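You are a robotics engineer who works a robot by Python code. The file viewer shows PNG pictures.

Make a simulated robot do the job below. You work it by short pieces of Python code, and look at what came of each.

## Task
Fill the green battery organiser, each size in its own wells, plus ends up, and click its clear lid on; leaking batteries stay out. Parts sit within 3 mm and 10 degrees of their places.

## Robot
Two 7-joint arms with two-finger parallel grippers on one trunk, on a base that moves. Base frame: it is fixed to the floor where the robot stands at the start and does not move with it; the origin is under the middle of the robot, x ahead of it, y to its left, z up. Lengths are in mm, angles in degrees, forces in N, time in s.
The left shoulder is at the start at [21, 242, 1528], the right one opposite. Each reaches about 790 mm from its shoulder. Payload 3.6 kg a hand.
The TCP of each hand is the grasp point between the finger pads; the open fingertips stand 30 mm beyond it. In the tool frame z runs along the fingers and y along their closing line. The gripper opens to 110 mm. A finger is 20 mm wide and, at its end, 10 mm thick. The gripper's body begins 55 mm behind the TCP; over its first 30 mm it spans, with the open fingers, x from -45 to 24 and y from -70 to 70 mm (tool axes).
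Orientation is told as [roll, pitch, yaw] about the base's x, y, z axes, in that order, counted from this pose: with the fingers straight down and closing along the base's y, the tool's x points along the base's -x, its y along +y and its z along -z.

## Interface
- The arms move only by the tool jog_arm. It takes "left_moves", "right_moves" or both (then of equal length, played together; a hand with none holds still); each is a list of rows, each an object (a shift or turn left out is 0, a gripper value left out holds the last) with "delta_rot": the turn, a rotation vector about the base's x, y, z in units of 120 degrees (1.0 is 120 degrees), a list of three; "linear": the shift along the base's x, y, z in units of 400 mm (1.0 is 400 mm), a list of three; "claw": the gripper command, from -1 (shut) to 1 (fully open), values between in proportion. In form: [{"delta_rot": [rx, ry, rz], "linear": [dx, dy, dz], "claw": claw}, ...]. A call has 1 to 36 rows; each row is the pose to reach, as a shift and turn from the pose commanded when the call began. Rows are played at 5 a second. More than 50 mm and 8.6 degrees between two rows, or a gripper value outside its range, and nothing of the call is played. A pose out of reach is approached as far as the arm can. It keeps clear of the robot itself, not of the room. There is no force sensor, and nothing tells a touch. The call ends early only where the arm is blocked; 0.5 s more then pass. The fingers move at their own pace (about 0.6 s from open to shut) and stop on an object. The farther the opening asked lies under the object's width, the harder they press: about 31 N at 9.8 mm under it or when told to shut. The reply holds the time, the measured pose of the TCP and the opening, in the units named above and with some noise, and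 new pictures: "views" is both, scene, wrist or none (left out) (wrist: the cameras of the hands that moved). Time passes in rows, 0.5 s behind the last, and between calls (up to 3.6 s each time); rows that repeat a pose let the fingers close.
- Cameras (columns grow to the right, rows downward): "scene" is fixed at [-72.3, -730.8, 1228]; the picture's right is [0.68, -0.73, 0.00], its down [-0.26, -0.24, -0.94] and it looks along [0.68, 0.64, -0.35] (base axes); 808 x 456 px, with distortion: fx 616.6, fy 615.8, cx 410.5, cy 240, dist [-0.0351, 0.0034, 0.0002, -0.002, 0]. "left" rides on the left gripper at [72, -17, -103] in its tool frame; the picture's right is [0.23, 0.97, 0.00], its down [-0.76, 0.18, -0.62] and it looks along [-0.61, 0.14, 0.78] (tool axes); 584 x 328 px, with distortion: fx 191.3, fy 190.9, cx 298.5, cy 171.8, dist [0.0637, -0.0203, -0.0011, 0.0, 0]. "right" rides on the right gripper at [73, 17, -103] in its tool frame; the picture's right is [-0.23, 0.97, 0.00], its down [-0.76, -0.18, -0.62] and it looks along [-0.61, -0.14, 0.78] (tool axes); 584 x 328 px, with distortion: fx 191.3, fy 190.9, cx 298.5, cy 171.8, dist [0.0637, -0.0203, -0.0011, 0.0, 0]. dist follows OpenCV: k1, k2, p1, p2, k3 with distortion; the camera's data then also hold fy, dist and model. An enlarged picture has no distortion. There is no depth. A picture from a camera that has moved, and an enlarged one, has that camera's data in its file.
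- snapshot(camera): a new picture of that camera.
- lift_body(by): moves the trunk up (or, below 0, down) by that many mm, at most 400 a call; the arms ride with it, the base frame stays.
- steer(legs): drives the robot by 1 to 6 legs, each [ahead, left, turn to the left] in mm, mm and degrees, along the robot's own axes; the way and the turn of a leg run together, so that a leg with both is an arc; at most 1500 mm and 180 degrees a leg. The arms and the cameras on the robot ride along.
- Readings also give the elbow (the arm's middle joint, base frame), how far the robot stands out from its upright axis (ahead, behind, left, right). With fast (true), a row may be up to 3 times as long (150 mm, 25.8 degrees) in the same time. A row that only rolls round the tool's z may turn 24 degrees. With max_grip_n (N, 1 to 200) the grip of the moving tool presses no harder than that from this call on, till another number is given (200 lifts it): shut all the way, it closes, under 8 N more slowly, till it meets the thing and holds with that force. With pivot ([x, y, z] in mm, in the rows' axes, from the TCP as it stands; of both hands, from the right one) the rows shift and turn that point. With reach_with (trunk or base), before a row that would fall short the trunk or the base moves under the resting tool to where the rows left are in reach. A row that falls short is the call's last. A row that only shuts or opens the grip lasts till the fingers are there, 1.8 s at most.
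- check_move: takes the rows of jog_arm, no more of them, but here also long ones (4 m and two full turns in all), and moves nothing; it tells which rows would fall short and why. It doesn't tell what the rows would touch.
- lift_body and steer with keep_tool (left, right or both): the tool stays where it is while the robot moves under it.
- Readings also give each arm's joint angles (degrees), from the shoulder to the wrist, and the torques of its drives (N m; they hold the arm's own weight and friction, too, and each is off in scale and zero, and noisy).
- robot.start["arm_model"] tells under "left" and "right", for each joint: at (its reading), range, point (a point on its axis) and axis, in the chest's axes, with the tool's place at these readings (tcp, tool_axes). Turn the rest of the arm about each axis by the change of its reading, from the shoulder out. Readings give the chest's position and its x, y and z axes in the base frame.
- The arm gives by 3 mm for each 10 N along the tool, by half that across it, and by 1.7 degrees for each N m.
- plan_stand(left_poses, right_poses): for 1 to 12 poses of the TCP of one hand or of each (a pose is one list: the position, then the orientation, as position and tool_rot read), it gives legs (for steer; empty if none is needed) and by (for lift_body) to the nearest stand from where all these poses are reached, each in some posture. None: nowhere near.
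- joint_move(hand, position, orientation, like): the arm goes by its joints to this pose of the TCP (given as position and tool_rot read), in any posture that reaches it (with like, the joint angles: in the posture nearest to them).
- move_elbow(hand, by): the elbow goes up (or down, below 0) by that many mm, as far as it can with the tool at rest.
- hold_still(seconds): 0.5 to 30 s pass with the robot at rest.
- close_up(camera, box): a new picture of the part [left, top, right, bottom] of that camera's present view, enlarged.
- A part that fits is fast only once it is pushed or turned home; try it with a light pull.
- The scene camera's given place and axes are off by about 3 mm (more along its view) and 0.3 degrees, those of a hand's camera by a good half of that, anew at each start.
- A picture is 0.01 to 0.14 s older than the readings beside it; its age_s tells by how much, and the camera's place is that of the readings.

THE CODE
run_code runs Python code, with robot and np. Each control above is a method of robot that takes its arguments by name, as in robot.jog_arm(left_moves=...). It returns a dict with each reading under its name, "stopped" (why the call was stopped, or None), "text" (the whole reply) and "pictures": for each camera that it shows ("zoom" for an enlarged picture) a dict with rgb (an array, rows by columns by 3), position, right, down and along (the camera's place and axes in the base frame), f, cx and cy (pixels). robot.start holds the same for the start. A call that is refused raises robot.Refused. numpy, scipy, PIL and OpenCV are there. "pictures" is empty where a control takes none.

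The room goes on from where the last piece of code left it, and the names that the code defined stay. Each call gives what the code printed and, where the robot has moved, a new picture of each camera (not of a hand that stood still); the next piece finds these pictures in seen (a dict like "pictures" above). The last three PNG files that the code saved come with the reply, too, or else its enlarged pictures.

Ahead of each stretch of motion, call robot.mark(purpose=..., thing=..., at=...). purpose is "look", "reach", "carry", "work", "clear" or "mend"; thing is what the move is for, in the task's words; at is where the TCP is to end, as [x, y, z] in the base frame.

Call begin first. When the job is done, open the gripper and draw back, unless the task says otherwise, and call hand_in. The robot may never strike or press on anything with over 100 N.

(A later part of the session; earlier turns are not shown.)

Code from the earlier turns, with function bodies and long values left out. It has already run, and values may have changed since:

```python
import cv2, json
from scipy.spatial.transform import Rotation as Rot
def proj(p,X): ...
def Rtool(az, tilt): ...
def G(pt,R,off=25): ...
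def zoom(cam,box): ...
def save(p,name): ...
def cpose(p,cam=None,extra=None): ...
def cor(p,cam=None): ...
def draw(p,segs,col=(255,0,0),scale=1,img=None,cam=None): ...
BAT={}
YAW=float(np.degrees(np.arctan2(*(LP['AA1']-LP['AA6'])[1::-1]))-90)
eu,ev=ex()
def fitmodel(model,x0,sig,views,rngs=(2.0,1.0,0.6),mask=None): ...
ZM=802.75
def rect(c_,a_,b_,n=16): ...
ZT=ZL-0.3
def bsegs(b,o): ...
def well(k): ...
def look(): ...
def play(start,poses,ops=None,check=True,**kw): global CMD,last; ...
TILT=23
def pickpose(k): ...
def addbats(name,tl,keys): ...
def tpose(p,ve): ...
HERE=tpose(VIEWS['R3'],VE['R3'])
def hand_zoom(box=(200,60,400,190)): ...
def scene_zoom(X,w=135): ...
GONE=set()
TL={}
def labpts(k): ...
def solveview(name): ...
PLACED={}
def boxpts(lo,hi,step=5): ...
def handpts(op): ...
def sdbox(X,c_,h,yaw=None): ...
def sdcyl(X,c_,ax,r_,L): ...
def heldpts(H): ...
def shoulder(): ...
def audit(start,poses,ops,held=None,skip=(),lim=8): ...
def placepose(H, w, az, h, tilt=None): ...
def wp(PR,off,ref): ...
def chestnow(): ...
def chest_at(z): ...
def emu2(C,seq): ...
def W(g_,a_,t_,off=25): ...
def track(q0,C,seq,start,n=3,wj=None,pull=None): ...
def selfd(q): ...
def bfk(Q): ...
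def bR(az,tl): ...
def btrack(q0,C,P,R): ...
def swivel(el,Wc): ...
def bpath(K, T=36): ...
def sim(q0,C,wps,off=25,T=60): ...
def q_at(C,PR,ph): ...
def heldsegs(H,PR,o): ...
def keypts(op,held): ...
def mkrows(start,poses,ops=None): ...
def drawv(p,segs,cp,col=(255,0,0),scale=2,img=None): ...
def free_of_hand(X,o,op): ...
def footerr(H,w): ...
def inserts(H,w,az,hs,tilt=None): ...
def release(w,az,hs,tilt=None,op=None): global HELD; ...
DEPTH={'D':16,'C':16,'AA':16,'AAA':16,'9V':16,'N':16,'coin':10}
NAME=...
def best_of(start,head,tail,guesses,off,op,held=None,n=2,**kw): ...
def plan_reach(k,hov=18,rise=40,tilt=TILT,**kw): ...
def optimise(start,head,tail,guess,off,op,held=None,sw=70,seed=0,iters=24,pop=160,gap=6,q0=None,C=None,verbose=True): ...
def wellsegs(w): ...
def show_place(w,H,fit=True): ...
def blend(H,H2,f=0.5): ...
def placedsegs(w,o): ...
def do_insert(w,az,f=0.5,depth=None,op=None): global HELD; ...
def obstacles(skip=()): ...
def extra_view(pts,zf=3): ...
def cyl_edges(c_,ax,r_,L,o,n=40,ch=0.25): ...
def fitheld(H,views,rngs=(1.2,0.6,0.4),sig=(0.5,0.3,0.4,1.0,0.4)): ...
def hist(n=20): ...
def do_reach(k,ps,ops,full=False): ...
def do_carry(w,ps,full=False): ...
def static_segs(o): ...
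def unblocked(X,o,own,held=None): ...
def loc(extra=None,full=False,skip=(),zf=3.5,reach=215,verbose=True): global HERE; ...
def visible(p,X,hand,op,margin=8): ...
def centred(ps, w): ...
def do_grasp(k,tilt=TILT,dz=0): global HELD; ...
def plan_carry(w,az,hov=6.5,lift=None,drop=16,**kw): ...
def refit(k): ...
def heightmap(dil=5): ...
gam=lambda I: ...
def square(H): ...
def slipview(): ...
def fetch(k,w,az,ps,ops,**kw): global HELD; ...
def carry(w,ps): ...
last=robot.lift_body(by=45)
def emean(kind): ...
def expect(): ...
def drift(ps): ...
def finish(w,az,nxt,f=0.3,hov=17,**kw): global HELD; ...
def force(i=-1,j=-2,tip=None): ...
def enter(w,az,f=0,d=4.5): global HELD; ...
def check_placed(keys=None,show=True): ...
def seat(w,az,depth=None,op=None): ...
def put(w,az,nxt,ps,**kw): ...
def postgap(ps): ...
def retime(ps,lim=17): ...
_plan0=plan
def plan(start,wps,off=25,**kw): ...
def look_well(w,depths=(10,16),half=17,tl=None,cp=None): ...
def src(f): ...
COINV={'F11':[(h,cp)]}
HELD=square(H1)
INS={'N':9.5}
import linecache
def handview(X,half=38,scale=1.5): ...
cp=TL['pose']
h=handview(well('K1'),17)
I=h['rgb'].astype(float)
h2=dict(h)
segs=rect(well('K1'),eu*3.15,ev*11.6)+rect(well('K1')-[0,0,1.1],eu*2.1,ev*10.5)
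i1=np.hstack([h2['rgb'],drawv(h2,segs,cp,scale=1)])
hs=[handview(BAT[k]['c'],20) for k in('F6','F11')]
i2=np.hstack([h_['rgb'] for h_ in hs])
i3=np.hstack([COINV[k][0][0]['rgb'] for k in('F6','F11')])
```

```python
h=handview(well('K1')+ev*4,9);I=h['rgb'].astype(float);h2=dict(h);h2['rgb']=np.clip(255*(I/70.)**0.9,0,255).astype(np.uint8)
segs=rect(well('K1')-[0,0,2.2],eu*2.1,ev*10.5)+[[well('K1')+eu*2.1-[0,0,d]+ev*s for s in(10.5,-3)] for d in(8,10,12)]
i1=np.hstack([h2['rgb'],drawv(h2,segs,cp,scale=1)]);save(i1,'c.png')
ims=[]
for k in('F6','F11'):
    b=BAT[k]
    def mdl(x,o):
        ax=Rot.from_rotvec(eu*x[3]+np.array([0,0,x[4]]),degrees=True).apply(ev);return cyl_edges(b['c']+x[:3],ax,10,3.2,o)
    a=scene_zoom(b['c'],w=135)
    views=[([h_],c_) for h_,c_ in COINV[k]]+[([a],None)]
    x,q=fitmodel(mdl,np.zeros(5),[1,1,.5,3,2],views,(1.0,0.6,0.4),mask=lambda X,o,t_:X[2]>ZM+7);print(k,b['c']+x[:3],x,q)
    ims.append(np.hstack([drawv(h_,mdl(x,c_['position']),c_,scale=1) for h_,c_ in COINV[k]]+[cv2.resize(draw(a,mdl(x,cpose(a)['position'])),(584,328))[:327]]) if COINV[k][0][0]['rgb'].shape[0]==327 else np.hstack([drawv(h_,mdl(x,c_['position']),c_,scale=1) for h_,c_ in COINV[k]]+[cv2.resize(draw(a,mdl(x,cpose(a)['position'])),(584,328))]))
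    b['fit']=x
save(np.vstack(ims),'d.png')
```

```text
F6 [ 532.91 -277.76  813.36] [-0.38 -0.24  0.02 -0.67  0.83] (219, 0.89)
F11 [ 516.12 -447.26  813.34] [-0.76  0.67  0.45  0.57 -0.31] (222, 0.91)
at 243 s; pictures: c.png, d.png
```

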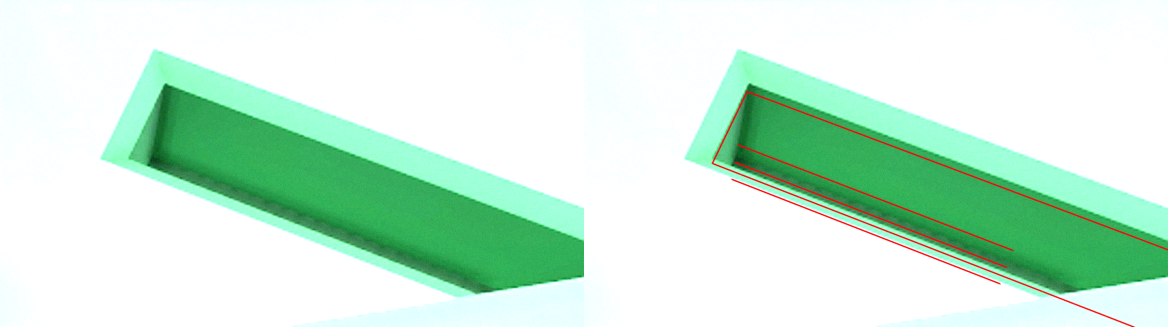

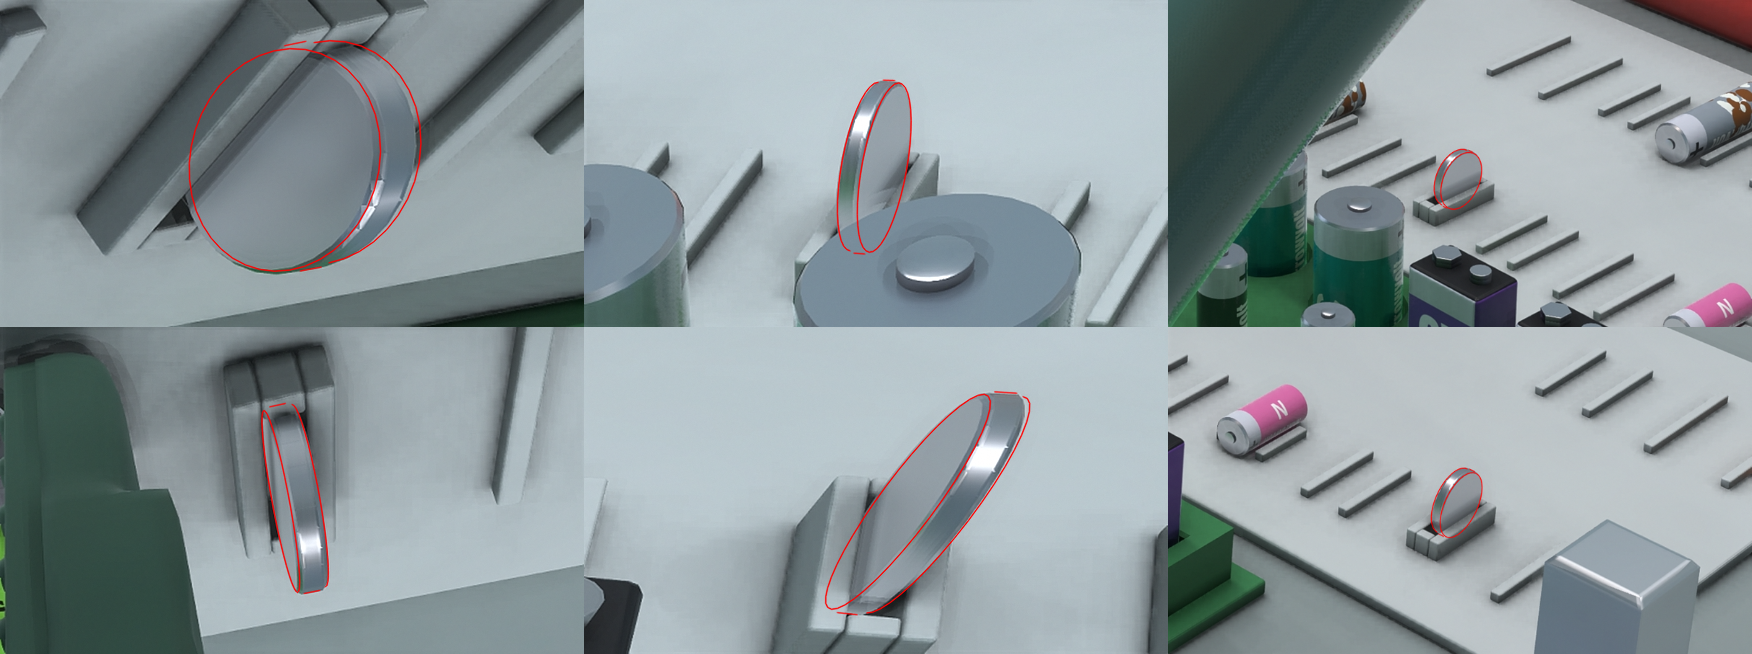

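```python
for k in('F6','F11'):
    BAT[k].update(c=BAT[k]['c']+BAT[k].pop('fit')[:3],r=10.0,L=3.2,yaw=YAW)
NAME['coin']='coin cell';DEPTH['coin']=11.0;INS['coin']=9.6;COFF=32.7
_heldpts0=heldpts
def heldpts(H):
    if H['ty']=='coin':
        tt=np.linspace(0,2*np.pi,32);return np.vstack([H['c']+np.c_[r_*np.cos(tt),0*tt+y,r_*np.sin(tt)] for y in(-1.6,1.6) for r_ in(10,5)])
    if H['ty']=='lid': return H['pts']
    return _heldpts0(H)
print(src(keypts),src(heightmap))
HC=dict(ty='coin',r=10.0,L=3.2,c=np.array([0,0,COFF]),ax=np.array([0,1.,0]))
def simseg(start,q0,head,tail,gs,off,op,held=None,**kw):
    wps=best_of(start,head,tail,gs,off,op,held,q0=q0,**kw);ps=_plan0(start,wps,off);Q=track(q0,chestnow(),ps,start);return ps,Q[-1]
def coin_reach_wps(start,k,az,off=COFF,hov=18,rise=36):
    g0,a0,t0=wp(start,off,0);gp=BAT[k]['c']
    head=[(g0+[0,0,rise]-start[1][:,2]*2,a0,t0)];tail=[(gp+[0,0,hov+22],az,0),(gp+[0,0,hov],az,0)]
    f=lambda s,z,t:(np.r_[g0[:2]*(1-s)+gp[:2]*s,z],a0*(1-s)+az*s,t)
    return head,tail,[[f(.4,885,t0*.7),f(.8,885,t0*.25)],[f(.5,895,t0*.6),f(.9,870,t0*.2)]]
def coin_carry_wps(start,w,az,a_ref,hov=6.5):
    g0,a0,t0=wp(start,COFF,a_ref);gp=well(w)+[0,0,10+hov]
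    head=[(g0+[0,0,30],a0,0)];tail=[(gp+[0,0,22],az,0),(gp,az,0)]
    f=lambda s,z,t:(np.r_[g0[:2]*(1-s)+gp[:2]*s,z],a0*(1-s)+az*s,t)
    return head,tail,[[f(.3,885,0),f(.75,885,0)]]
q0=last['right_joint angles']
for k in('F6','F11'):
    p1,q1=simseg(HERE,q0,*coin_reach_wps(HERE,k,YAW),COFF,20);print(k,len(p1))
    s=G(BAT[k]['c'],Rtool(YAW,0),COFF);q1=track(q1,chestnow(),[s],p1[-1])[-1]
    GONE.add(k)
    for az in(YAW-90,YAW+90):
        p2,q2=simseg(s,q1,*coin_carry_wps(s,'K2',az,0),COFF,3.2,HC);print('   ',az,len(p2))
    GONE.discard(k)
```

```text
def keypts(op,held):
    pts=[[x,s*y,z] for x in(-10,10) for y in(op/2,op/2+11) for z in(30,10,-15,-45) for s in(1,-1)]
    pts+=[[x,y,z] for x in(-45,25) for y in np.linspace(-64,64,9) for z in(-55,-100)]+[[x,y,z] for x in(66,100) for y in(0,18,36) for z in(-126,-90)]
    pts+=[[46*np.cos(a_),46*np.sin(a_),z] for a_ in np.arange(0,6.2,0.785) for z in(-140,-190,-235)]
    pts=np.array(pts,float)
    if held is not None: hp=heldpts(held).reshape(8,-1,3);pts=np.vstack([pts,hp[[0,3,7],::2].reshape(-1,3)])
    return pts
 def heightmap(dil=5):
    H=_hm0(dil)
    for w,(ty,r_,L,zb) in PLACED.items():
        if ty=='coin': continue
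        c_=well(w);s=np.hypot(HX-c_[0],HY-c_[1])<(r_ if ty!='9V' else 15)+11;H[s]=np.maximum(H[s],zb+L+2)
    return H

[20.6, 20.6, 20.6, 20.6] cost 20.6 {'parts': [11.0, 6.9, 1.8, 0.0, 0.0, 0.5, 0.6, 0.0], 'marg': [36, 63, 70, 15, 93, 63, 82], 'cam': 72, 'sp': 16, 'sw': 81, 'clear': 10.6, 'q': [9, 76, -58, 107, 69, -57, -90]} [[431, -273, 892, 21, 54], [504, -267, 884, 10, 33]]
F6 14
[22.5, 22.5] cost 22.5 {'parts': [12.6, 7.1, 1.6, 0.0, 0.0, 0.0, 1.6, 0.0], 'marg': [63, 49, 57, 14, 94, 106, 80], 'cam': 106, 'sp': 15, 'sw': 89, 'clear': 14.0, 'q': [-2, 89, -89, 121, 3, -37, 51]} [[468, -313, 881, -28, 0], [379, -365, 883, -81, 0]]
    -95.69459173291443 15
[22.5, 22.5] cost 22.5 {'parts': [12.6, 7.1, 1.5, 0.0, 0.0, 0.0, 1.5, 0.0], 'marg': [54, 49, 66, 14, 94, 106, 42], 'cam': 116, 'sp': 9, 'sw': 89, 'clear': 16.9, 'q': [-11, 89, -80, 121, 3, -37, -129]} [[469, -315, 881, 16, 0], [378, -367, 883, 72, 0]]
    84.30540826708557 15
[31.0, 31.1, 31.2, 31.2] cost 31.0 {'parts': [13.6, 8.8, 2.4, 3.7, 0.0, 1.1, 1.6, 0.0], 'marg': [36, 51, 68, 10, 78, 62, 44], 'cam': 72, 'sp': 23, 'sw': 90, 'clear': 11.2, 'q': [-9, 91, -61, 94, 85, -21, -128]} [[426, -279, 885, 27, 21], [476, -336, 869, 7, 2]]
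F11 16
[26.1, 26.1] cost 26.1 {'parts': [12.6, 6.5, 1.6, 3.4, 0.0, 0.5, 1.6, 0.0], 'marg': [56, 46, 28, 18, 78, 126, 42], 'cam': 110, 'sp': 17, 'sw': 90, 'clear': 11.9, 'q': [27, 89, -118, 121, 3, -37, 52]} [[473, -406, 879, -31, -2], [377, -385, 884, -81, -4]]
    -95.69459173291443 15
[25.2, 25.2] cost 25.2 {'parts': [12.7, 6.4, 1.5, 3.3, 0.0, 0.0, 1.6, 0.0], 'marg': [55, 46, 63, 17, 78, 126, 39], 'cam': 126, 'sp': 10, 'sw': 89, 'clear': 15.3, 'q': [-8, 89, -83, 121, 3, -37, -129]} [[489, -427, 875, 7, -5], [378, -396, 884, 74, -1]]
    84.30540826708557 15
at 243 s; pictures: none, as the robot has not moved
```

```python
def coin_plan_reach(k,az,tilt=0,w=None,op=12,hov=18,ref=0,rise=36,**kw):
    g0,a0,t0=wp(HERE,COFF,ref);gp=BAT[k]['c']
    head=[(g0+[0,0,rise]-HERE[1][:,2]*2,a0,t0)];tail=[(gp+[0,0,hov+22],az,tilt),(gp+[0,0,hov],az,tilt)]
    f=lambda s,z,t:(np.r_[g0[:2]*(1-s)+gp[:2]*s,z],a0*(1-s)+az*s,t)
    gs=[[f(.4,885,t0*.7+tilt*.3),f(.8,885,t0*.25+tilt*.75)],[f(.5,895,t0*.6+tilt*.4),f(.9,870,t0*.2+tilt*.8)]]
    wps=best_of(HERE,head,tail,gs,COFF,max(op,last['right_opening']),None,**kw)
    ps=plan(HERE,wps,COFF);o0=last['right_opening'];ops=[o0 if i<5 else op for i in range(len(ps))]
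    if w: ps=centred(ps,w)
    audit(HERE,ps,ops,lim=7);print(robot.check_move(right_moves=mkrows(HERE,ps))['text']);return ps,ops
ps,ops=coin_plan_reach('F6',YAW,0,w='N1',gap=8)
do_reach('F6',ps,ops)
```

```text
[20.6, 20.6, 20.6, 20.6] cost 20.6 {'parts': [11.0, 6.9, 1.8, 0.0, 0.0, 0.6, 0.6, 0.0], 'marg': [36, 63, 70, 15, 93, 63, 82], 'cam': 72, 'sp': 17, 'sw': 81, 'clear': 13.7, 'q': [9, 76, -58, 107, 69, -57, -90]} [[415, -278, 889, 22, 56], [497, -269, 884, 11, 35]]
rows 14 d 313 476 close: {('finger', 'org'): (4.4, 1), ('finger', 'N1'): (3.3, 1)}
every row is in reach
t 246.5 rows 14 miss [0.18 0.8  0.44] [-0.12  0.42  0.3 ] op 11.4 q [  8  76 -56 107  70 -58 -91] chest z 1352.7 
R91 7 tiles 234 edge pts 0.9 good; [] [] ve [-0.38  0.6  -0.1  -0.01 -0.01 -0.04] sd [0.17 0.17 0.1 ]
hand-aim [-0.32  0.64  0.31] [-0.1   0.47  0.27]
at 247 s; pictures: scene, right, c.png
```

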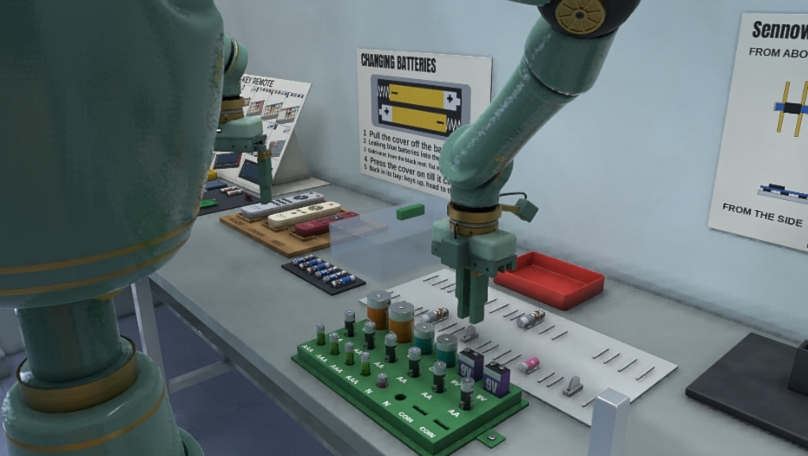

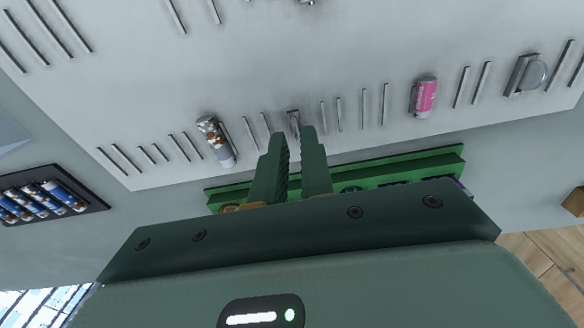

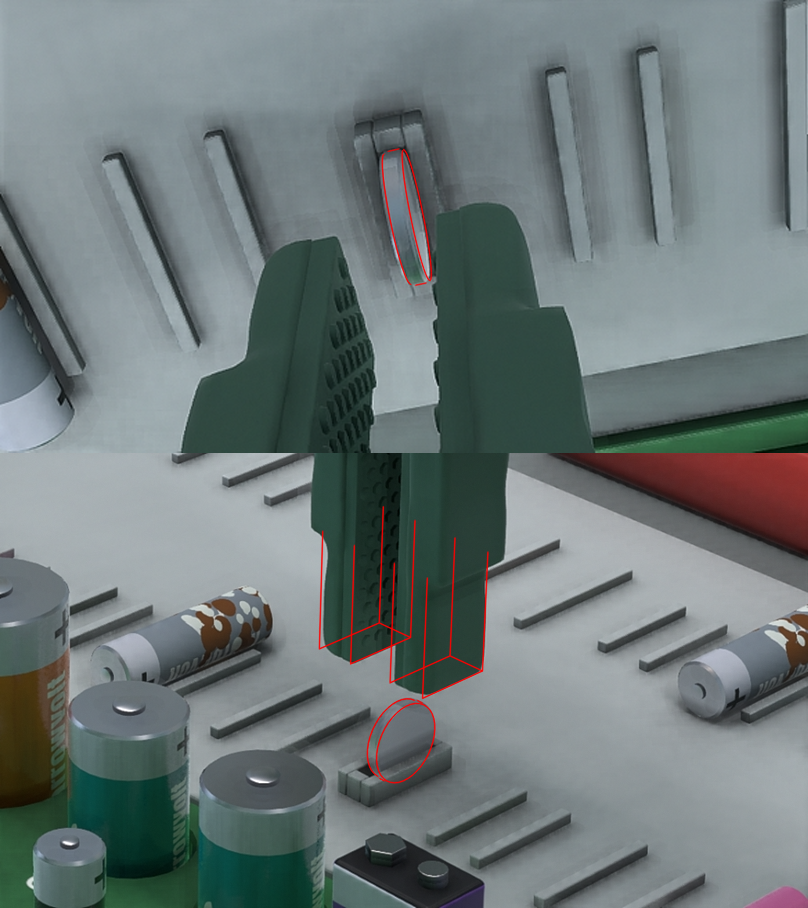

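```python
def coin_fit(H,views,sig=(0.5,0.15,0.4,0.6)):
    def mk(x):
        R=Rot.from_rotvec([x[3],0,0],degrees=True).as_matrix();piv=np.array([0,0,26.])
        return {**H,'c':piv+R@(H['c']-piv)+x[:3],'ax':R@H['ax']}
    x,q=fitmodel(lambda x,o:heldsegs(mk(x),HERE,o),np.zeros(4),sig,views,(1.2,0.6,0.4),mask=lambda X,o,tl:free_of_hand(X,o,2.0) and X[2]>TL['zmin'])
    print('coin fit (x,y,z,roll)',x,q);return mk(x)
def coin_show(H,X,extra=[],name='c.png'):
    cp=TL['pose'];h=handview(X,22);a=scene_zoom(X+[0,0,6],w=135)
    i1=np.hstack([h['rgb'],drawv(h,heldsegs(H,HERE,cp['position'])+extra,cp,scale=1)])
    i2=np.hstack([cv2.resize(a['rgb'],(584,329)),cv2.resize(draw(a,heldsegs(H,HERE,cpose(a)['position'])+extra),(584,329))]);save(np.vstack([i1,i2]),name);return h,a
def coin_grasp(k,az,tilt=0,op=12):
    global HELD
    b=BAT[k];aim=G(b['c'],Rtool(az,tilt),COFF);h=HERE[0][2]-aim[0][2];de=expect()
    ps=[(aim[0]+[0,0,h*f]-de,aim[1]) for f in (0.72,0.38,0.12,0,0,0)]
    robot.mark(purpose='reach',thing='coin cell',at=aim[0].tolist())
    play(HERE,ps,[op]*5+[0]);GONE.add(k)
    HELD={**HC,'k':k}
    loc(extra=np.vstack(bsegs(b,look()['position']))[::3])
    print('hand-aim',HERE[0]-aim[0],Rot.from_matrix(HERE[1]@aim[1].T).as_rotvec(degrees=True))
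    c_=HERE[1].T@(b['c']-HERE[0]);print('in hand',c_);HELD['c']=c_*[1,0,1]
    h,a=coin_show(HELD,b['c']);TL['zmin']=ZM+6
    try: coin_fit(HELD,[([h],TL['pose']),([a],None)])
    except Exception as e: print('fit failed',e)
refit('F6');coin_grasp('F6',YAW)
```

```text
refit F6 [0.08 0.24] (130, 0.99)
t 248.1 rows 6 miss [ 0.63 -0.27 -0.12] [-0.19 -0.27 -0.21] op 2.2 q [  7  74 -57 104  67 -56 -91] chest z 1352.7 
R92 5 tiles 220 edge pts 0.86 good; [] [] ve [-0.18  0.58  0.26 -0.04  0.04 -0.04] sd [0.17 0.17 0.1 ]
hand-aim [-0.11 -0.43 -0.06] [-0.16 -0.24 -0.15]
in hand [-0.08 -0.51 32.64]
coin fit (x,y,z,roll) [-0.66  0.05 -0.31 -0.02] (49, 0.82)
at 248 s; pictures: scene, right, c.png
```

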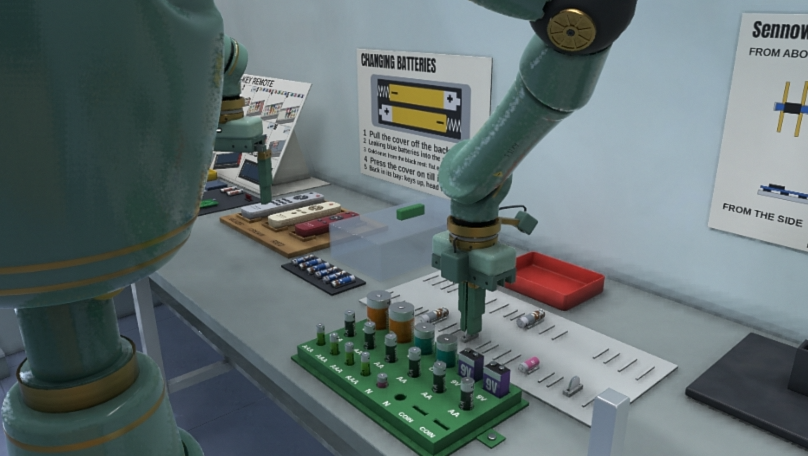

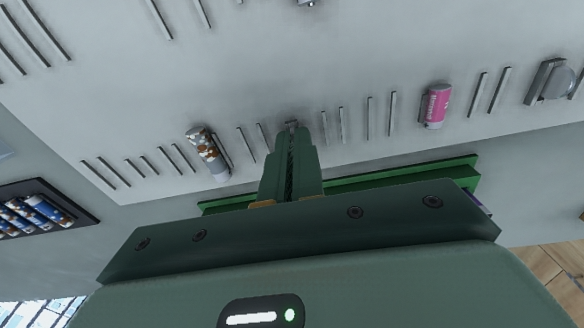

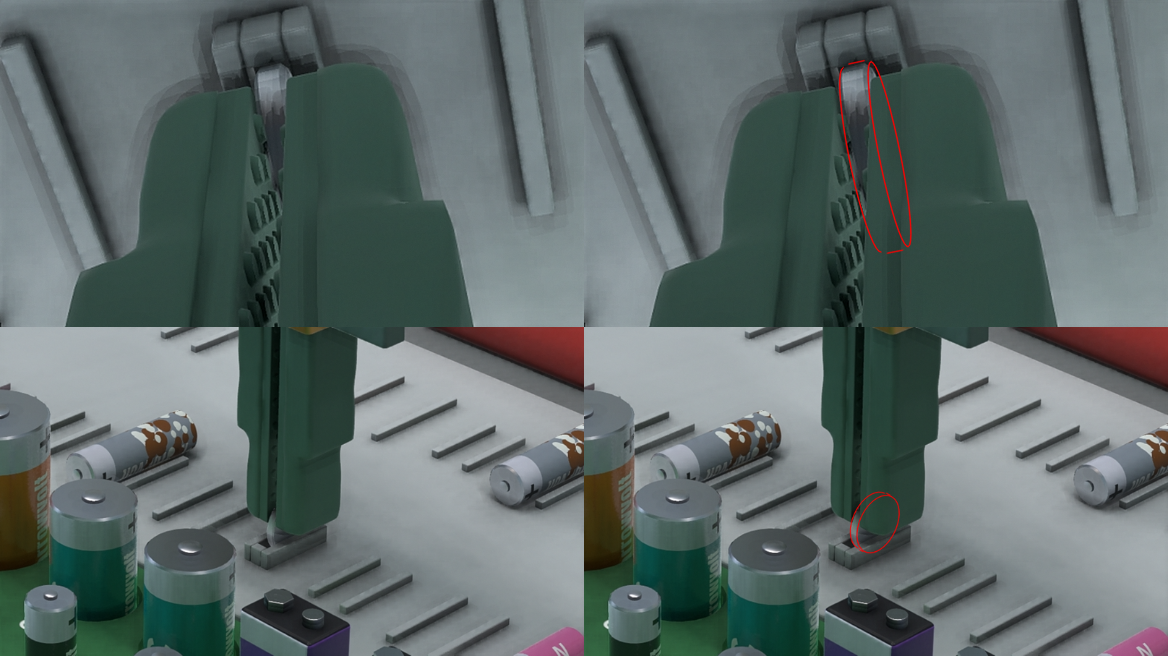

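```python
HELD['c']=HELD['c']+[-0.3,0,-0.15]
def cplace(H,w,az,h):
    R=Rtool(az,0);return well(w)+[0,0,h+10]-R@H['c'],R
def coin_plan_carry(w,az,ref=0,hov=6.5,**kw):
    H=HELD;g0,a0,t0=wp(HERE,COFF,ref);hv=wp(cplace(H,w,az,hov),COFF,az)
    head=[(g0+[0,0,30],a0,t0)];tail=[(hv[0]+[0,0,22],az,0),hv]
    f=lambda s,z:(np.r_[g0[:2]*(1-s)+hv[0][:2]*s,z],a0*(1-s)+az*s,t0*(1-s))
    wps=best_of(HERE,head,tail,[[f(.3,885),f(.75,885)]],COFF,3.2,H,**{'gap':8,**kw})
    ps=plan(HERE,wps,COFF);TL['worst']=audit(HERE,ps,3.2,H,lim=9)[0]
    ins=[cplace(H,w,az,h_) for h_ in(0,-INS['coin'])];print('insertion:',end=' ');TL['ins']=audit(ps[-1],ins,11,lim=9)[0]
    print(robot.check_move(right_moves=mkrows(HERE,ps+ins))['text']);return ps
def slotsegs(w): return rect(well(w),eu*3.15,ev*11.6)
def coin_state(w):
    H=HELD;d=HERE[0]+HERE[1]@H['c']-well(w)-[0,0,10];n=HERE[1]@H['ax'];n=n*np.sign(n@eu)
    print('coin foot - slot (u,v,z)',np.round([d@eu,d@ev,d[2]],2),'yaw,lean',np.round(np.degrees([n@ev,n[2]]),2))
def coin_carry(w,ps):
    bad={k:v for k,v in TL['worst'].items() if k[1] not in('table','org') and v[0]<5.5};assert not bad,bad
    assert all(v[0]>2 for v in TL['ins'].values()),TL['ins']
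    H=HELD;robot.mark(purpose='carry',thing='coin cell',at=ps[-1][0].tolist())
    play(HERE,drift(ps),None);aim=ps[-1]
    loc(extra=aim[0]+heldpts(H)@aim[1].T,skip=tuple(PLACED))
    print('hand-aim',HERE[0]-aim[0],Rot.from_matrix(HERE[1]@aim[1].T).as_rotvec(degrees=True));coin_state(w)
    h,a=coin_show(H,well(w)+[0,0,10],slotsegs(w));TL['zmin']=ZT+1
    try: TL['H2']=coin_fit(H,[([h],TL['pose']),([a],None)])
    except Exception as e: print('fit failed',e)
ps=coin_plan_carry('K2',YAW-90)
coin_carry('K2',ps)
```

```text
[22.5, 22.5] cost 22.5 {'parts': [12.5, 7.1, 1.5, 0.0, 0.0, 0.0, 1.6, 0.0], 'marg': [61, 49, 59, 14, 95, 106, 81], 'cam': 106, 'sp': 14, 'sw': 89, 'clear': 16.5, 'q': [-4, 89, -88, 121, 3, -37, 51]} [[469, -313, 881, -28, 0], [375, -367, 883, -83, 0]]
rows 15 d 309 417 close: {('held', 'table'): (3.5, 1), ('held', 'org'): (6.5, 15)}
insertion: rows 2 d 346 360 close: {('finger', 'org'): (2.9, 2)}
every row is in reach
t 251.5 rows 15 miss [ 0.07  1.11 -0.72] [-0.07  0.13  0.38] op 2.2 q [ -5  89 -86 121   4 -37  50] chest z 1352.7 
R93 4 tiles 177 edge pts 0.89 good; ['V2', 'K2'] [0.03 0.05] ve [-0.23 -0.16 -0.67  0.02  0.01 -0.07] sd [0.16 0.17 0.18]
hand-aim [-0.02  0.26  0.35] [-0.11  0.1   0.45]
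coin foot - slot (u,v,z) [-0.1   0.19  6.85] yaw,lean [ 0.45 -0.09]
coin fit (x,y,z,roll) [ 0.21  0.03 -0.08  0.13] (103, 0.96)
at 251 s; pictures: scene, right, c.png
```

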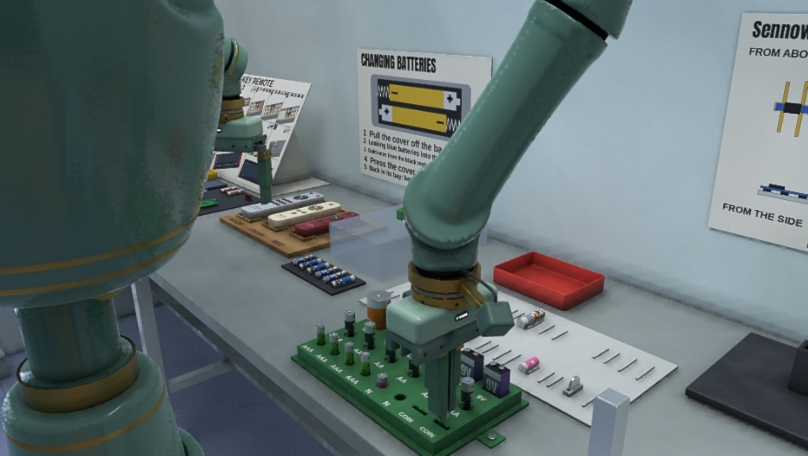

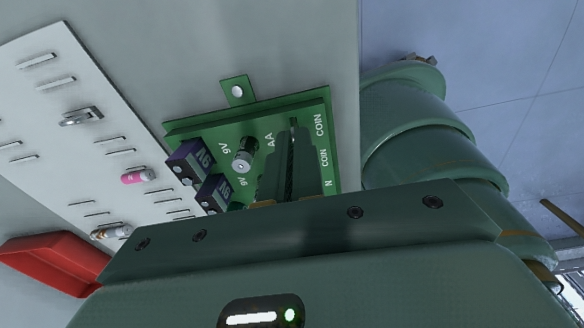

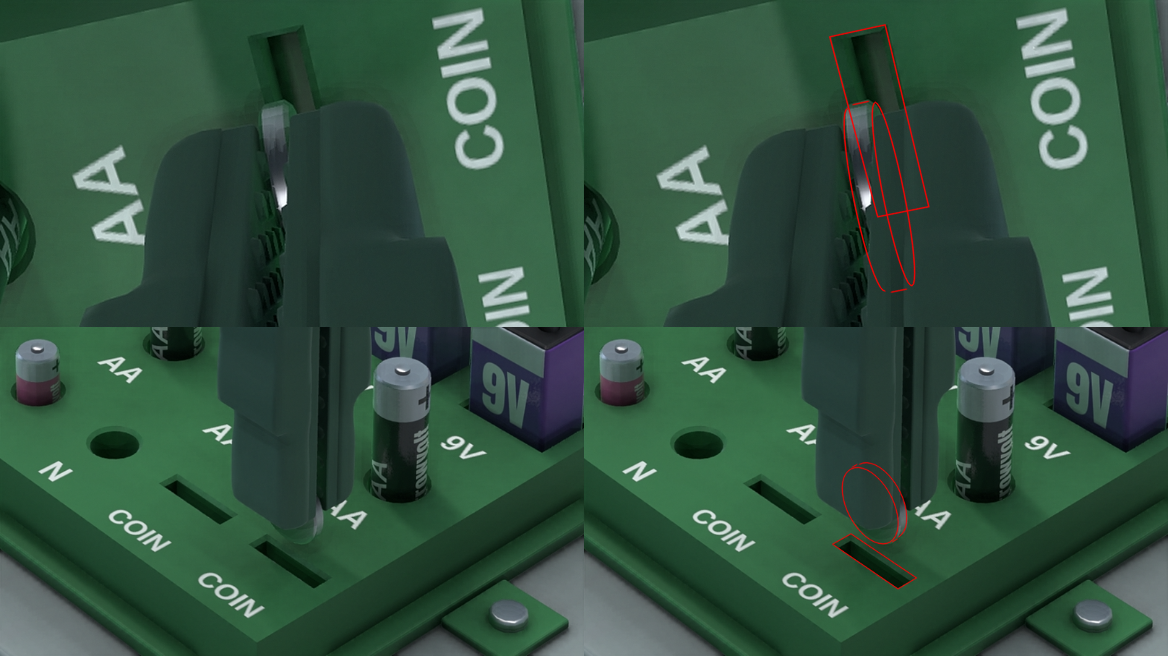

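```python
def coin_finish(w,az,op=11,f=0.6):
    global HELD
    H=HELD={**HELD,'c':(HELD['c']*(1-f)+TL['H2']['c']*f)*[1,0,1]}
    h0=(HERE[0]+HERE[1]@H['c'])[2]-10-ZT
    ps=[cplace(H,w,az,h_) for h_ in(min(h0-1.2,4),2,0.2,-2,-4.5)];aim=ps[-1];de=expect()
    robot.mark(purpose='carry',thing='coin cell',at=cplace(H,w,az,-INS['coin'])[0].tolist())
    play(HERE,[(p-de,r_) for p,r_ in ps],check=False)
    loc(extra=aim[0]+heldpts(H)@aim[1].T,skip=tuple(PLACED))
    dp=HERE[0]-aim[0];dr=Rot.from_matrix(HERE[1]@aim[1].T).as_rotvec(degrees=True);F=force(tip=np.array([0,0,42.]))[0];print('hand-aim',dp,dr,'force',F);coin_state(w)
    h,a=coin_show(H,well(w)+[0,0,6],slotsegs(w));H2=coin_fit(H,[([h],TL['pose']),([a],None)]);slip=np.linalg.norm(H2['c']-H['c'])
    if not(dp[2]<2.3 and np.linalg.norm(F)<5 and np.abs(dr).max()<0.9 and slip<1.2): print('DOUBT');return False
    coin_seat(w,az,op);return True
def coin_seat(w,az,op=11):
    global HELD
    H=HELD;d=INS['coin']-0.3;de=expect();ps=[cplace(H,w,az,h_) for h_ in(-7,-d+0.8,-d)];aim=ps[-1];ps=[(p-de,r_) for p,r_ in ps]
    play(HERE,ps+[ps[-1]]*2,[0]*4+[op],check=False)
    PLACED[w]=('coin',10.0,20.0,ZT-DEPTH['coin']);HELD=None
    loc(skip=tuple(PLACED),extra=np.vstack(placedsegs(w,look()['position']))[::3]);print('hand-aim',HERE[0]-aim[0])
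    cp=TL['pose'];h=handview(well(w)+[0,0,4],22);a=scene_zoom(well(w)+[0,0,10],w=135)
    save(np.hstack([drawv(h,placedsegs(w,cp['position']),cp,scale=1.0)[:327],cv2.resize(draw(a,placedsegs(w,cpose(a)['position'])),(584,329))[:327]]),'d.png')
ok=coin_finish('K2',YAW-90)
```

```text
t 252.7 rows 5 miss [-1.22 -0.89 -1.38] [ 0.29 -0.14 -0.42] op 2.2 q [ -5  88 -86 119   2 -36  52] chest z 1352.7 
R94 3 tiles 156 edge pts 0.92 good; ['V2'] [0.09] ve [-0.81  1.25 -0.77 -0.02 -0.   -0.06] sd [0.18 0.16 0.24]
hand-aim [-0.16 -0.82  0.59] [ 0.35 -0.19 -0.37] force [-0.37  0.01 -1.17]
coin foot - slot (u,v,z) [ 0.01 -0.62 -3.91] yaw,lean [-0.37  0.15]
coin fit (x,y,z,roll) [ 0.08  0.05  0.01 -0.06] (55, 0.95)
t 254.4 rows 5 miss [ 0.25  1.41 -1.31] [-0.17  0.21  0.1 ] op 11.1 q [ -4  87 -86 118   4 -37  49] chest z 1352.7 
R95 4 tiles 131 edge pts 0.98 good; ['V2'] [0.01] ve [ 0.47  0.11  0.05  0.    0.04 -0.05] sd [0.18 0.17 0.25]
hand-aim [-0.25  0.95 -0.47]
at 254 s; pictures: scene, right, c.png, d.png
```

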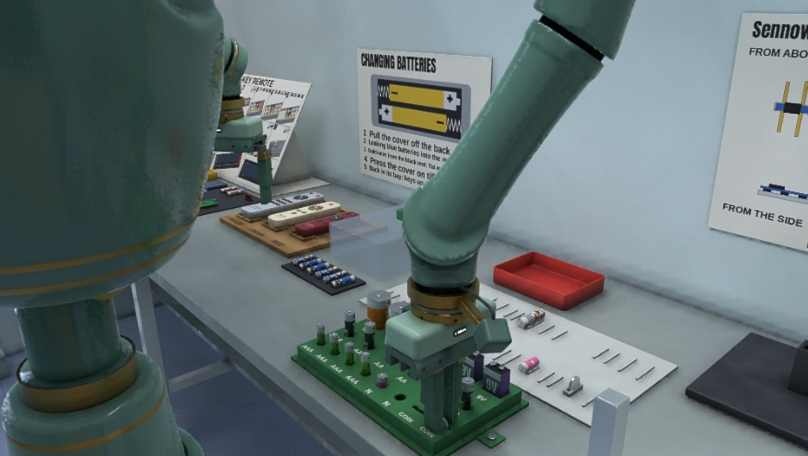

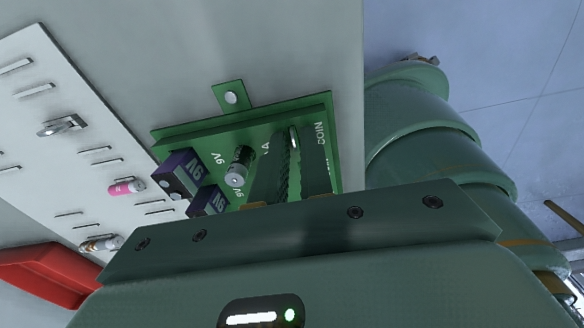

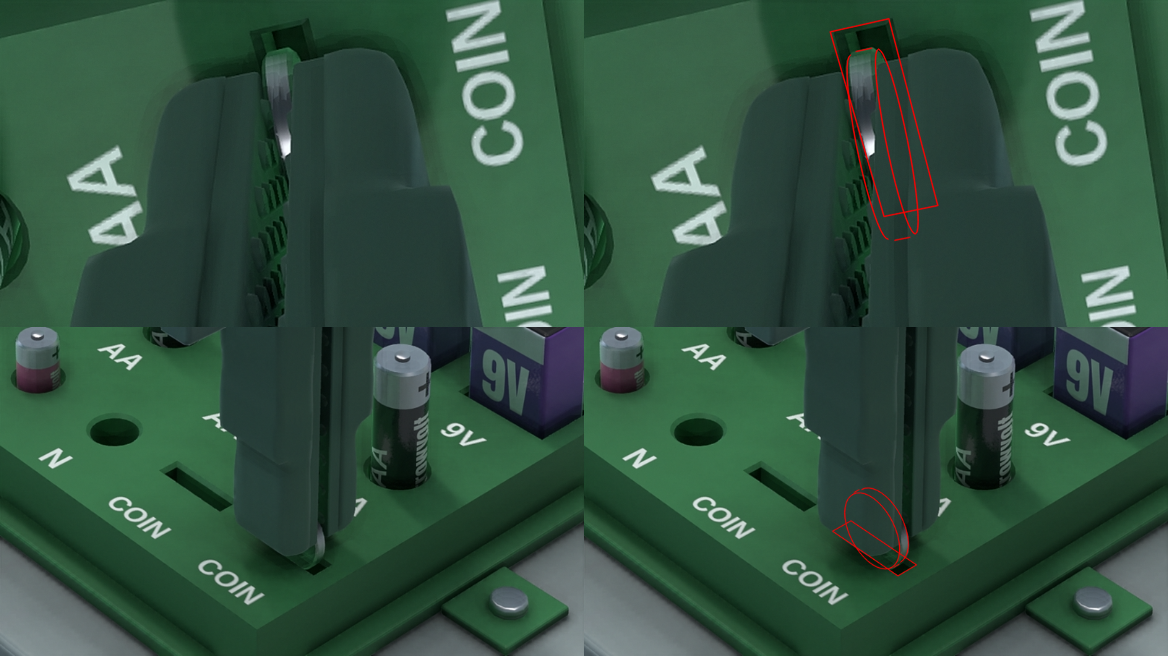

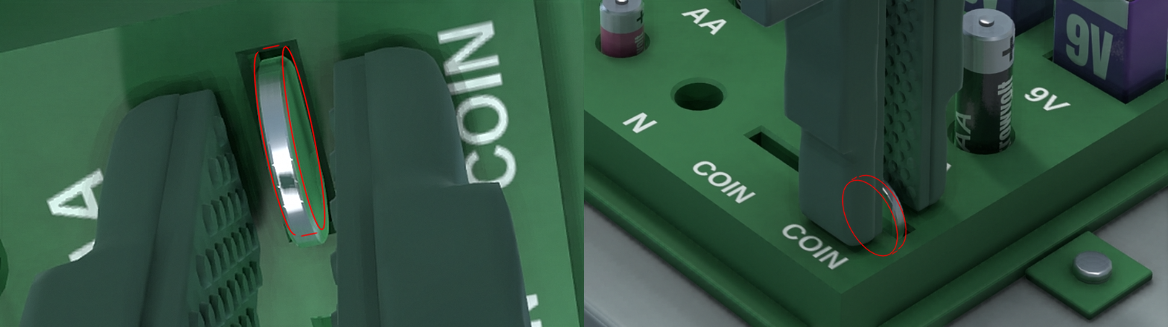

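```python
cp=TL['pose'];h=handview(well('K2')+[0,0,4],22);a=scene_zoom(well('K2')+[0,0,10],w=135)
c0=well('K2')+[0,0,0.0]
def mdl(x,o): return cyl_edges(c0+x[0]*eu+x[1]*ev+[0,0,x[2]],Rot.from_rotvec(ev*x[3],degrees=True).apply(eu),10,3.2,o)
print(fitmodel(mdl,np.zeros(4),[.5,.5,1.5,3],[([h],cp),([a],None)],(1.2,0.6,0.4),mask=lambda X,o,t_:free_of_hand(X,o,11) and X[2]>ZT+0.5))
gp,az,off,op=pickpose('F9');g0,a0,t0=wp(HERE,off,-90)
head=[(g0+[0,0,34],a0,t0)];tail=[(gp+[0,0,42],az,-TILT),(gp+[0,0,15],az,-TILT)]
gs=[[([390,-385,885],-115,-5),([470,-382,885],-160,-16)]]
wps=best_of(HERE,head,tail,gs,off,20,None,gap=8)
ps=plan(HERE,wps,off);ops=[last['right_opening'] if i<4 else op for i in range(len(ps))];ps=centred(ps,'K2')
audit(HERE,ps,ops,lim=8);print(robot.check_move(right_moves=mkrows(HERE,ps))['text'])
```

```text
(array([-0.49, -0.14,  0.58,  0.81]), (83, 0.92))
[22.0, 22.0] cost 22.0 {'parts': [13.2, 5.9, 1.7, 0.0, 0.0, 0.0, 1.6, 0.0], 'marg': [61, 49, 51, 17, 145, 118, 24], 'cam': 110, 'sp': 11, 'sw': 90, 'clear': 13.3, 'q': [15, 85, -92, 109, -1, -45, 147]} [[354, -376, 871, -107, -3], [454, -373, 880, -172, -19]]
rows 16 d 325 395 close: {('finger', 'org'): (5.9, 1), ('finger', 'K2'): (3.6, 1)}
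every row is in reach
at 254 s; pictures: scene, 1627_zoom.png, 1628_zoom.png
```

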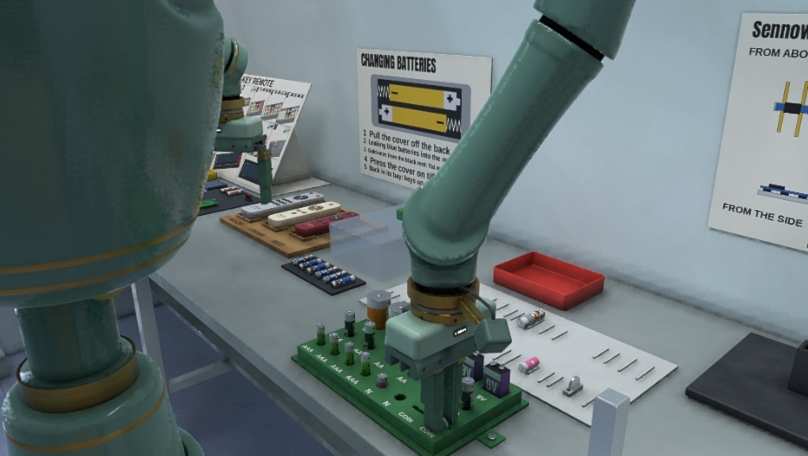

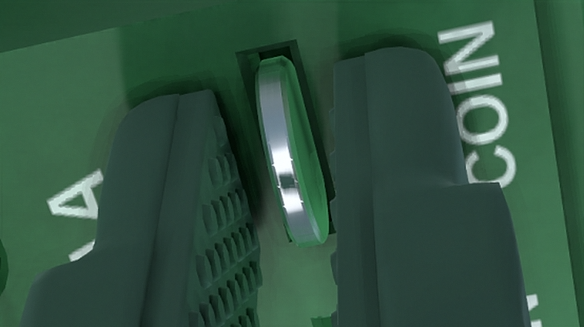

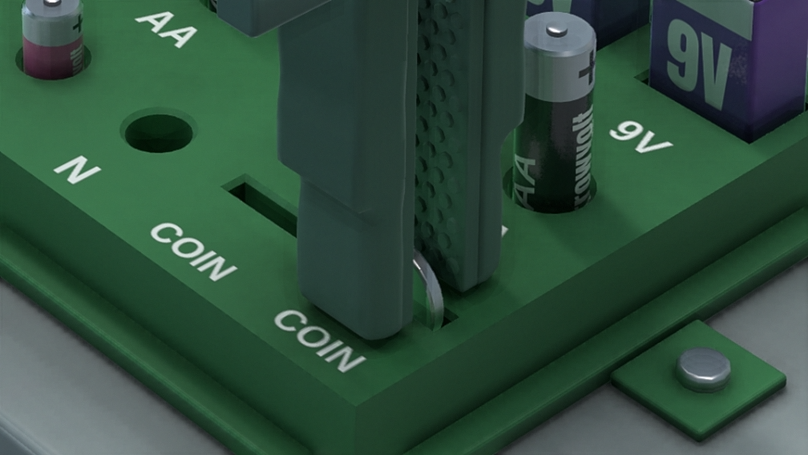

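```python
DEPTH['coin']=9.5;INS['coin']=8.8;PLACED['K2']=('coin',10.0,20.0,ZT-9.5)
ps=fetch('F9','N2',30,ps,ops,drop=26)
tl,out=check_placed(['K2','N1','T1','T2','T3','T4'])
a=scene_zoom(well('K1')+[0,0,4],w=135);save(np.vstack([a['rgb'],draw(a,placedsegs('K2',cpose(a)['position'])+placedsegs('N1',cpose(a)['position']))]),'e.png')
```

```text
t 258.0 rows 16 miss [ 2.67 -1.7  -0.45] [ 0.14  0.13 -0.42] op 19.8 q [ 14  85 -91 109  -1 -44 147] chest z 1352.7 
R96 9 tiles 275 edge pts 0.93 good; [] [] ve [-0.69  0.74 -0.67 -0.02  0.05 -0.05] sd [0.15 0.12 0.1 ]
hand-aim [ 0.75 -1.34  0.7 ] [ 0.15  0.09 -0.4 ]
refit F9 [-0.05  0.07] (118, 0.99)
t 259.6 rows 6 miss [-1.49 -0.25 -1.64] [-0.32 -0.14  0.05] op 10.6 q [ 14  82 -91 106  -2 -45 148] chest z 1352.7 
R97 8 tiles 148 edge pts 0.9 good; [] [] ve [ 0.4   1.06 -0.64  0.    0.02  0.02] sd [0.22 0.14 0.14]
hand-aim [-1.06  0.2  -0.08] [-0.23 -0.17  0.1 ]
in hand [-7.68 -0.02 32.94] [ 0.92  0.   -0.39]
held fit (n,y,axis,pitch,yaw) [-0.12 -0.08  0.01 -0.   -0.04] (77, 0.9)
[39.9, 40.0, 40.0, 40.0] cost 39.9 {'parts': [30.9, 6.9, 1.7, 0.2, 0.0, 0.0, 0.4, 0.0], 'marg': [35, 45, 55, 9, 104, 56, 23], 'cam': 66, 'sp': 14, 'sw': 85, 'clear': 17.9, 'q': [-26, 58, -83, 88, -60, -106, 3]} [[439, -361, 897, -155, -11], [425, -373, 895, -31, 32], [377, -339, 897, 18, 60]]
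rows 33 d 288 472 close: {('finger', 'table'): (5.1, 1), ('held', 'table'): (3.6, 1), ('held', 'org'): (6.5, 33)}
insertion: rows 3 d 472 486 close: {('finger', 'org'): (3.4, 3)}
every row is in reach
K2 [-0.07  0.09 -0.39] (61, 0.75)
N1 [-0.04  0.04 -0.25] (50, 0.8)
T1 [ 0.08 -0.07 -0.72] (66, 0.76)
T2 [-0.44  0.35 -0.48] (69, 0.77)
T3 [-0.14  0.12 -0.26] (71, 0.77)
T4 [-0.    0.03  0.15] (69, 0.74)
at 260 s; pictures: scene, right, c.png, e.png
```

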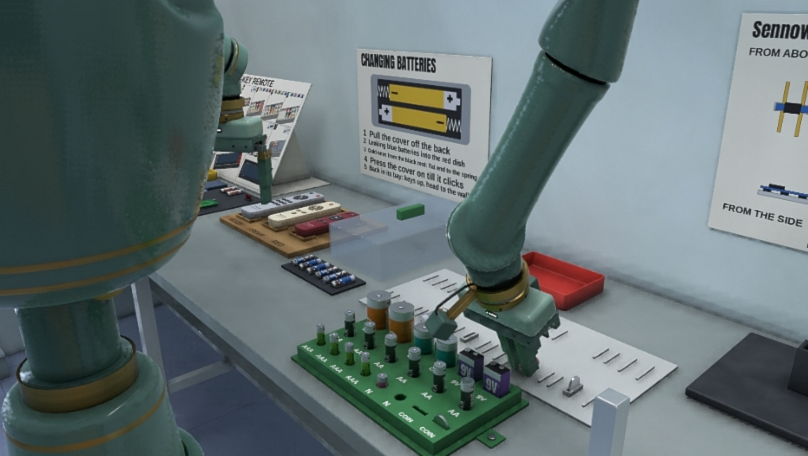

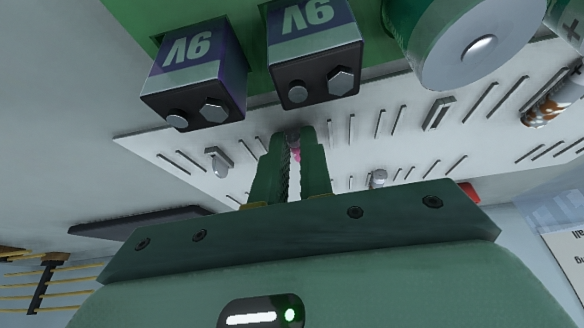

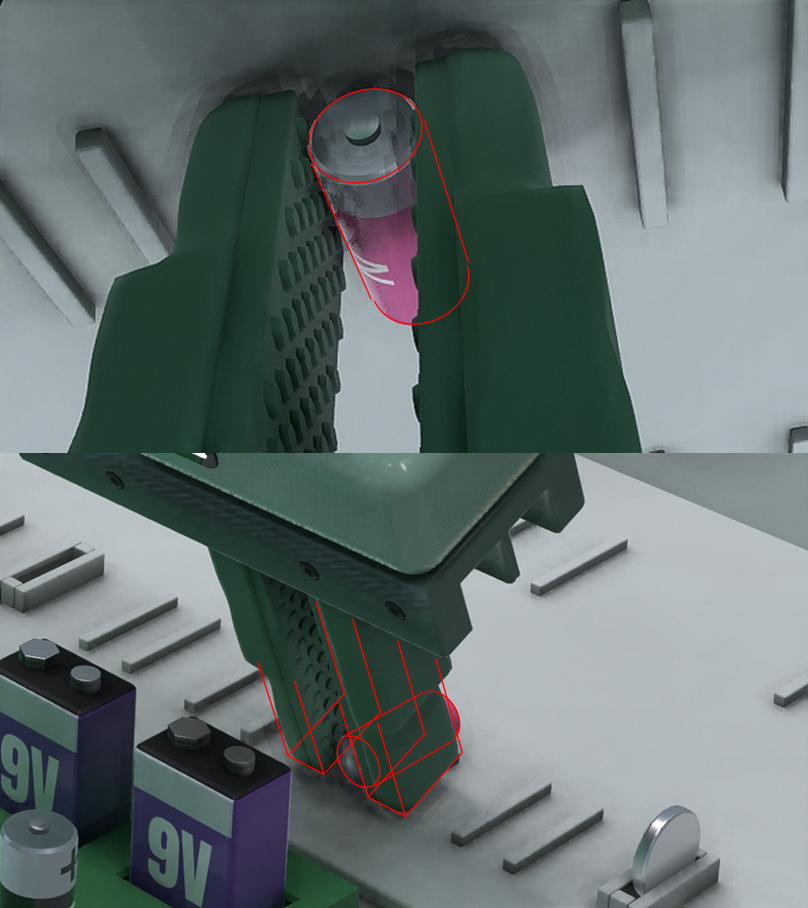

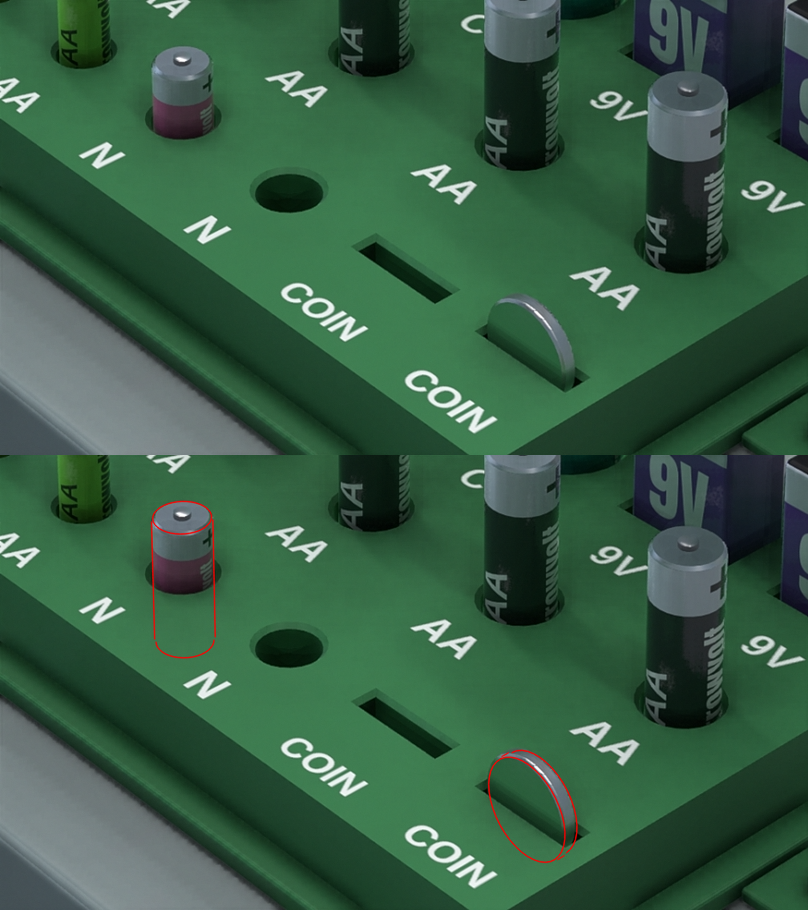

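```python
DEPTH['coin']=10.0;INS['coin']=9.1;PLACED['K2']=('coin',10.0,20.0,ZT-10)
put('N2',30,None,ps,f=0.15,depth=10.0)
print('N2' in PLACED)
```

```text
t 266.6 rows 33 miss [-0.54  2.61 -2.23] [-0.07 -0.2  -0.13] op 10.6 q [ -22   58  -89   88  -55 -109    5] chest z 1353.2 
R98 6 tiles 138 edge pts 0.93 good; ['C2', 'AA2', 'AA3', 'AA6', 'T1', 'T2', 'T3', 'T4'] [0.06 0.02 0.04 0.05 0.06 0.03 0.02 0.04] ve [ 0.29 -0.12 -0.16  0.01 -0.02 -0.11] sd [0.11 0.15 0.08]
hand-aim [-0.35  1.55 -1.07] [-0.13 -0.24 -0.03]
foot-well [-0.2   1.46  5.49] axis [-0.24  0.13]
held fit (n,y,axis,pitch,yaw) [ 0.37 -0.08  0.18 -1.69 -0.09] (76, 0.78)
foot-well [-0.45  1.38  5.68] axis [1.18 1.06]
foot-well [-0.24  1.44  5.52] axis [-0.02  0.26]
t 268.1 rows 5 miss [-0.52 -1.18 -0.61] [ 0.23  0.25 -0.03] op 10.6 q [ -22   56  -88   85  -56 -108    6] chest z 1353.1 
R99 6 tiles 134 edge pts 0.96 good; ['C2', 'AA1', 'AA3', 'AA5', 'AA6', 'T1', 'T2', 'T3', 'T4'] [0.05 0.03 0.03 0.01 0.02 0.05 0.01 0.07 0.06] ve [-0.19 -0.65 -0.03  0.03  0.08 -0.02] sd [0.1  0.14 0.08]
hand-aim [ 0.12 -0.57  0.49] [ 0.17  0.18 -0.02] force [-0.58  0.3  -0.27]
foot-well [ 0.02 -0.47 -4.04] axis [ 0.18 -0.17]
held fit (n,y,axis,pitch,yaw) [ 0.01 -0.04  0.03 -0.13  0.  ] (62, 0.94)
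foot-well [-0.03 -0.45 -4.02] axis [ 0.29 -0.11]
slip 0.06 OK
t 269.4 rows 5 miss [-0.25 -0.01 -1.18] [-0.11 -0.11 -0.09] op 19.7 q [ -21   55  -88   83  -56 -108    7] chest z 1353.2 
R100 6 tiles 98 edge pts 0.97 good; ['C2', 'AA3', 'AA4', 'AA6', 'T1', 'T2', 'T3', 'T4'] [0.02 0.01 0.07 0.06 0.08 0.02 0.06 0.04] ve [ 0.33 -0.31 -0.25 -0.03  0.04 -0.06] sd [0.14 0.15 0.1 ]
hand-aim [ 0.26 -0.61 -0.39] [-0.16 -0.17  0.01]
True
at 269 s; pictures: scene, right, b.png, a.png, d.png
```

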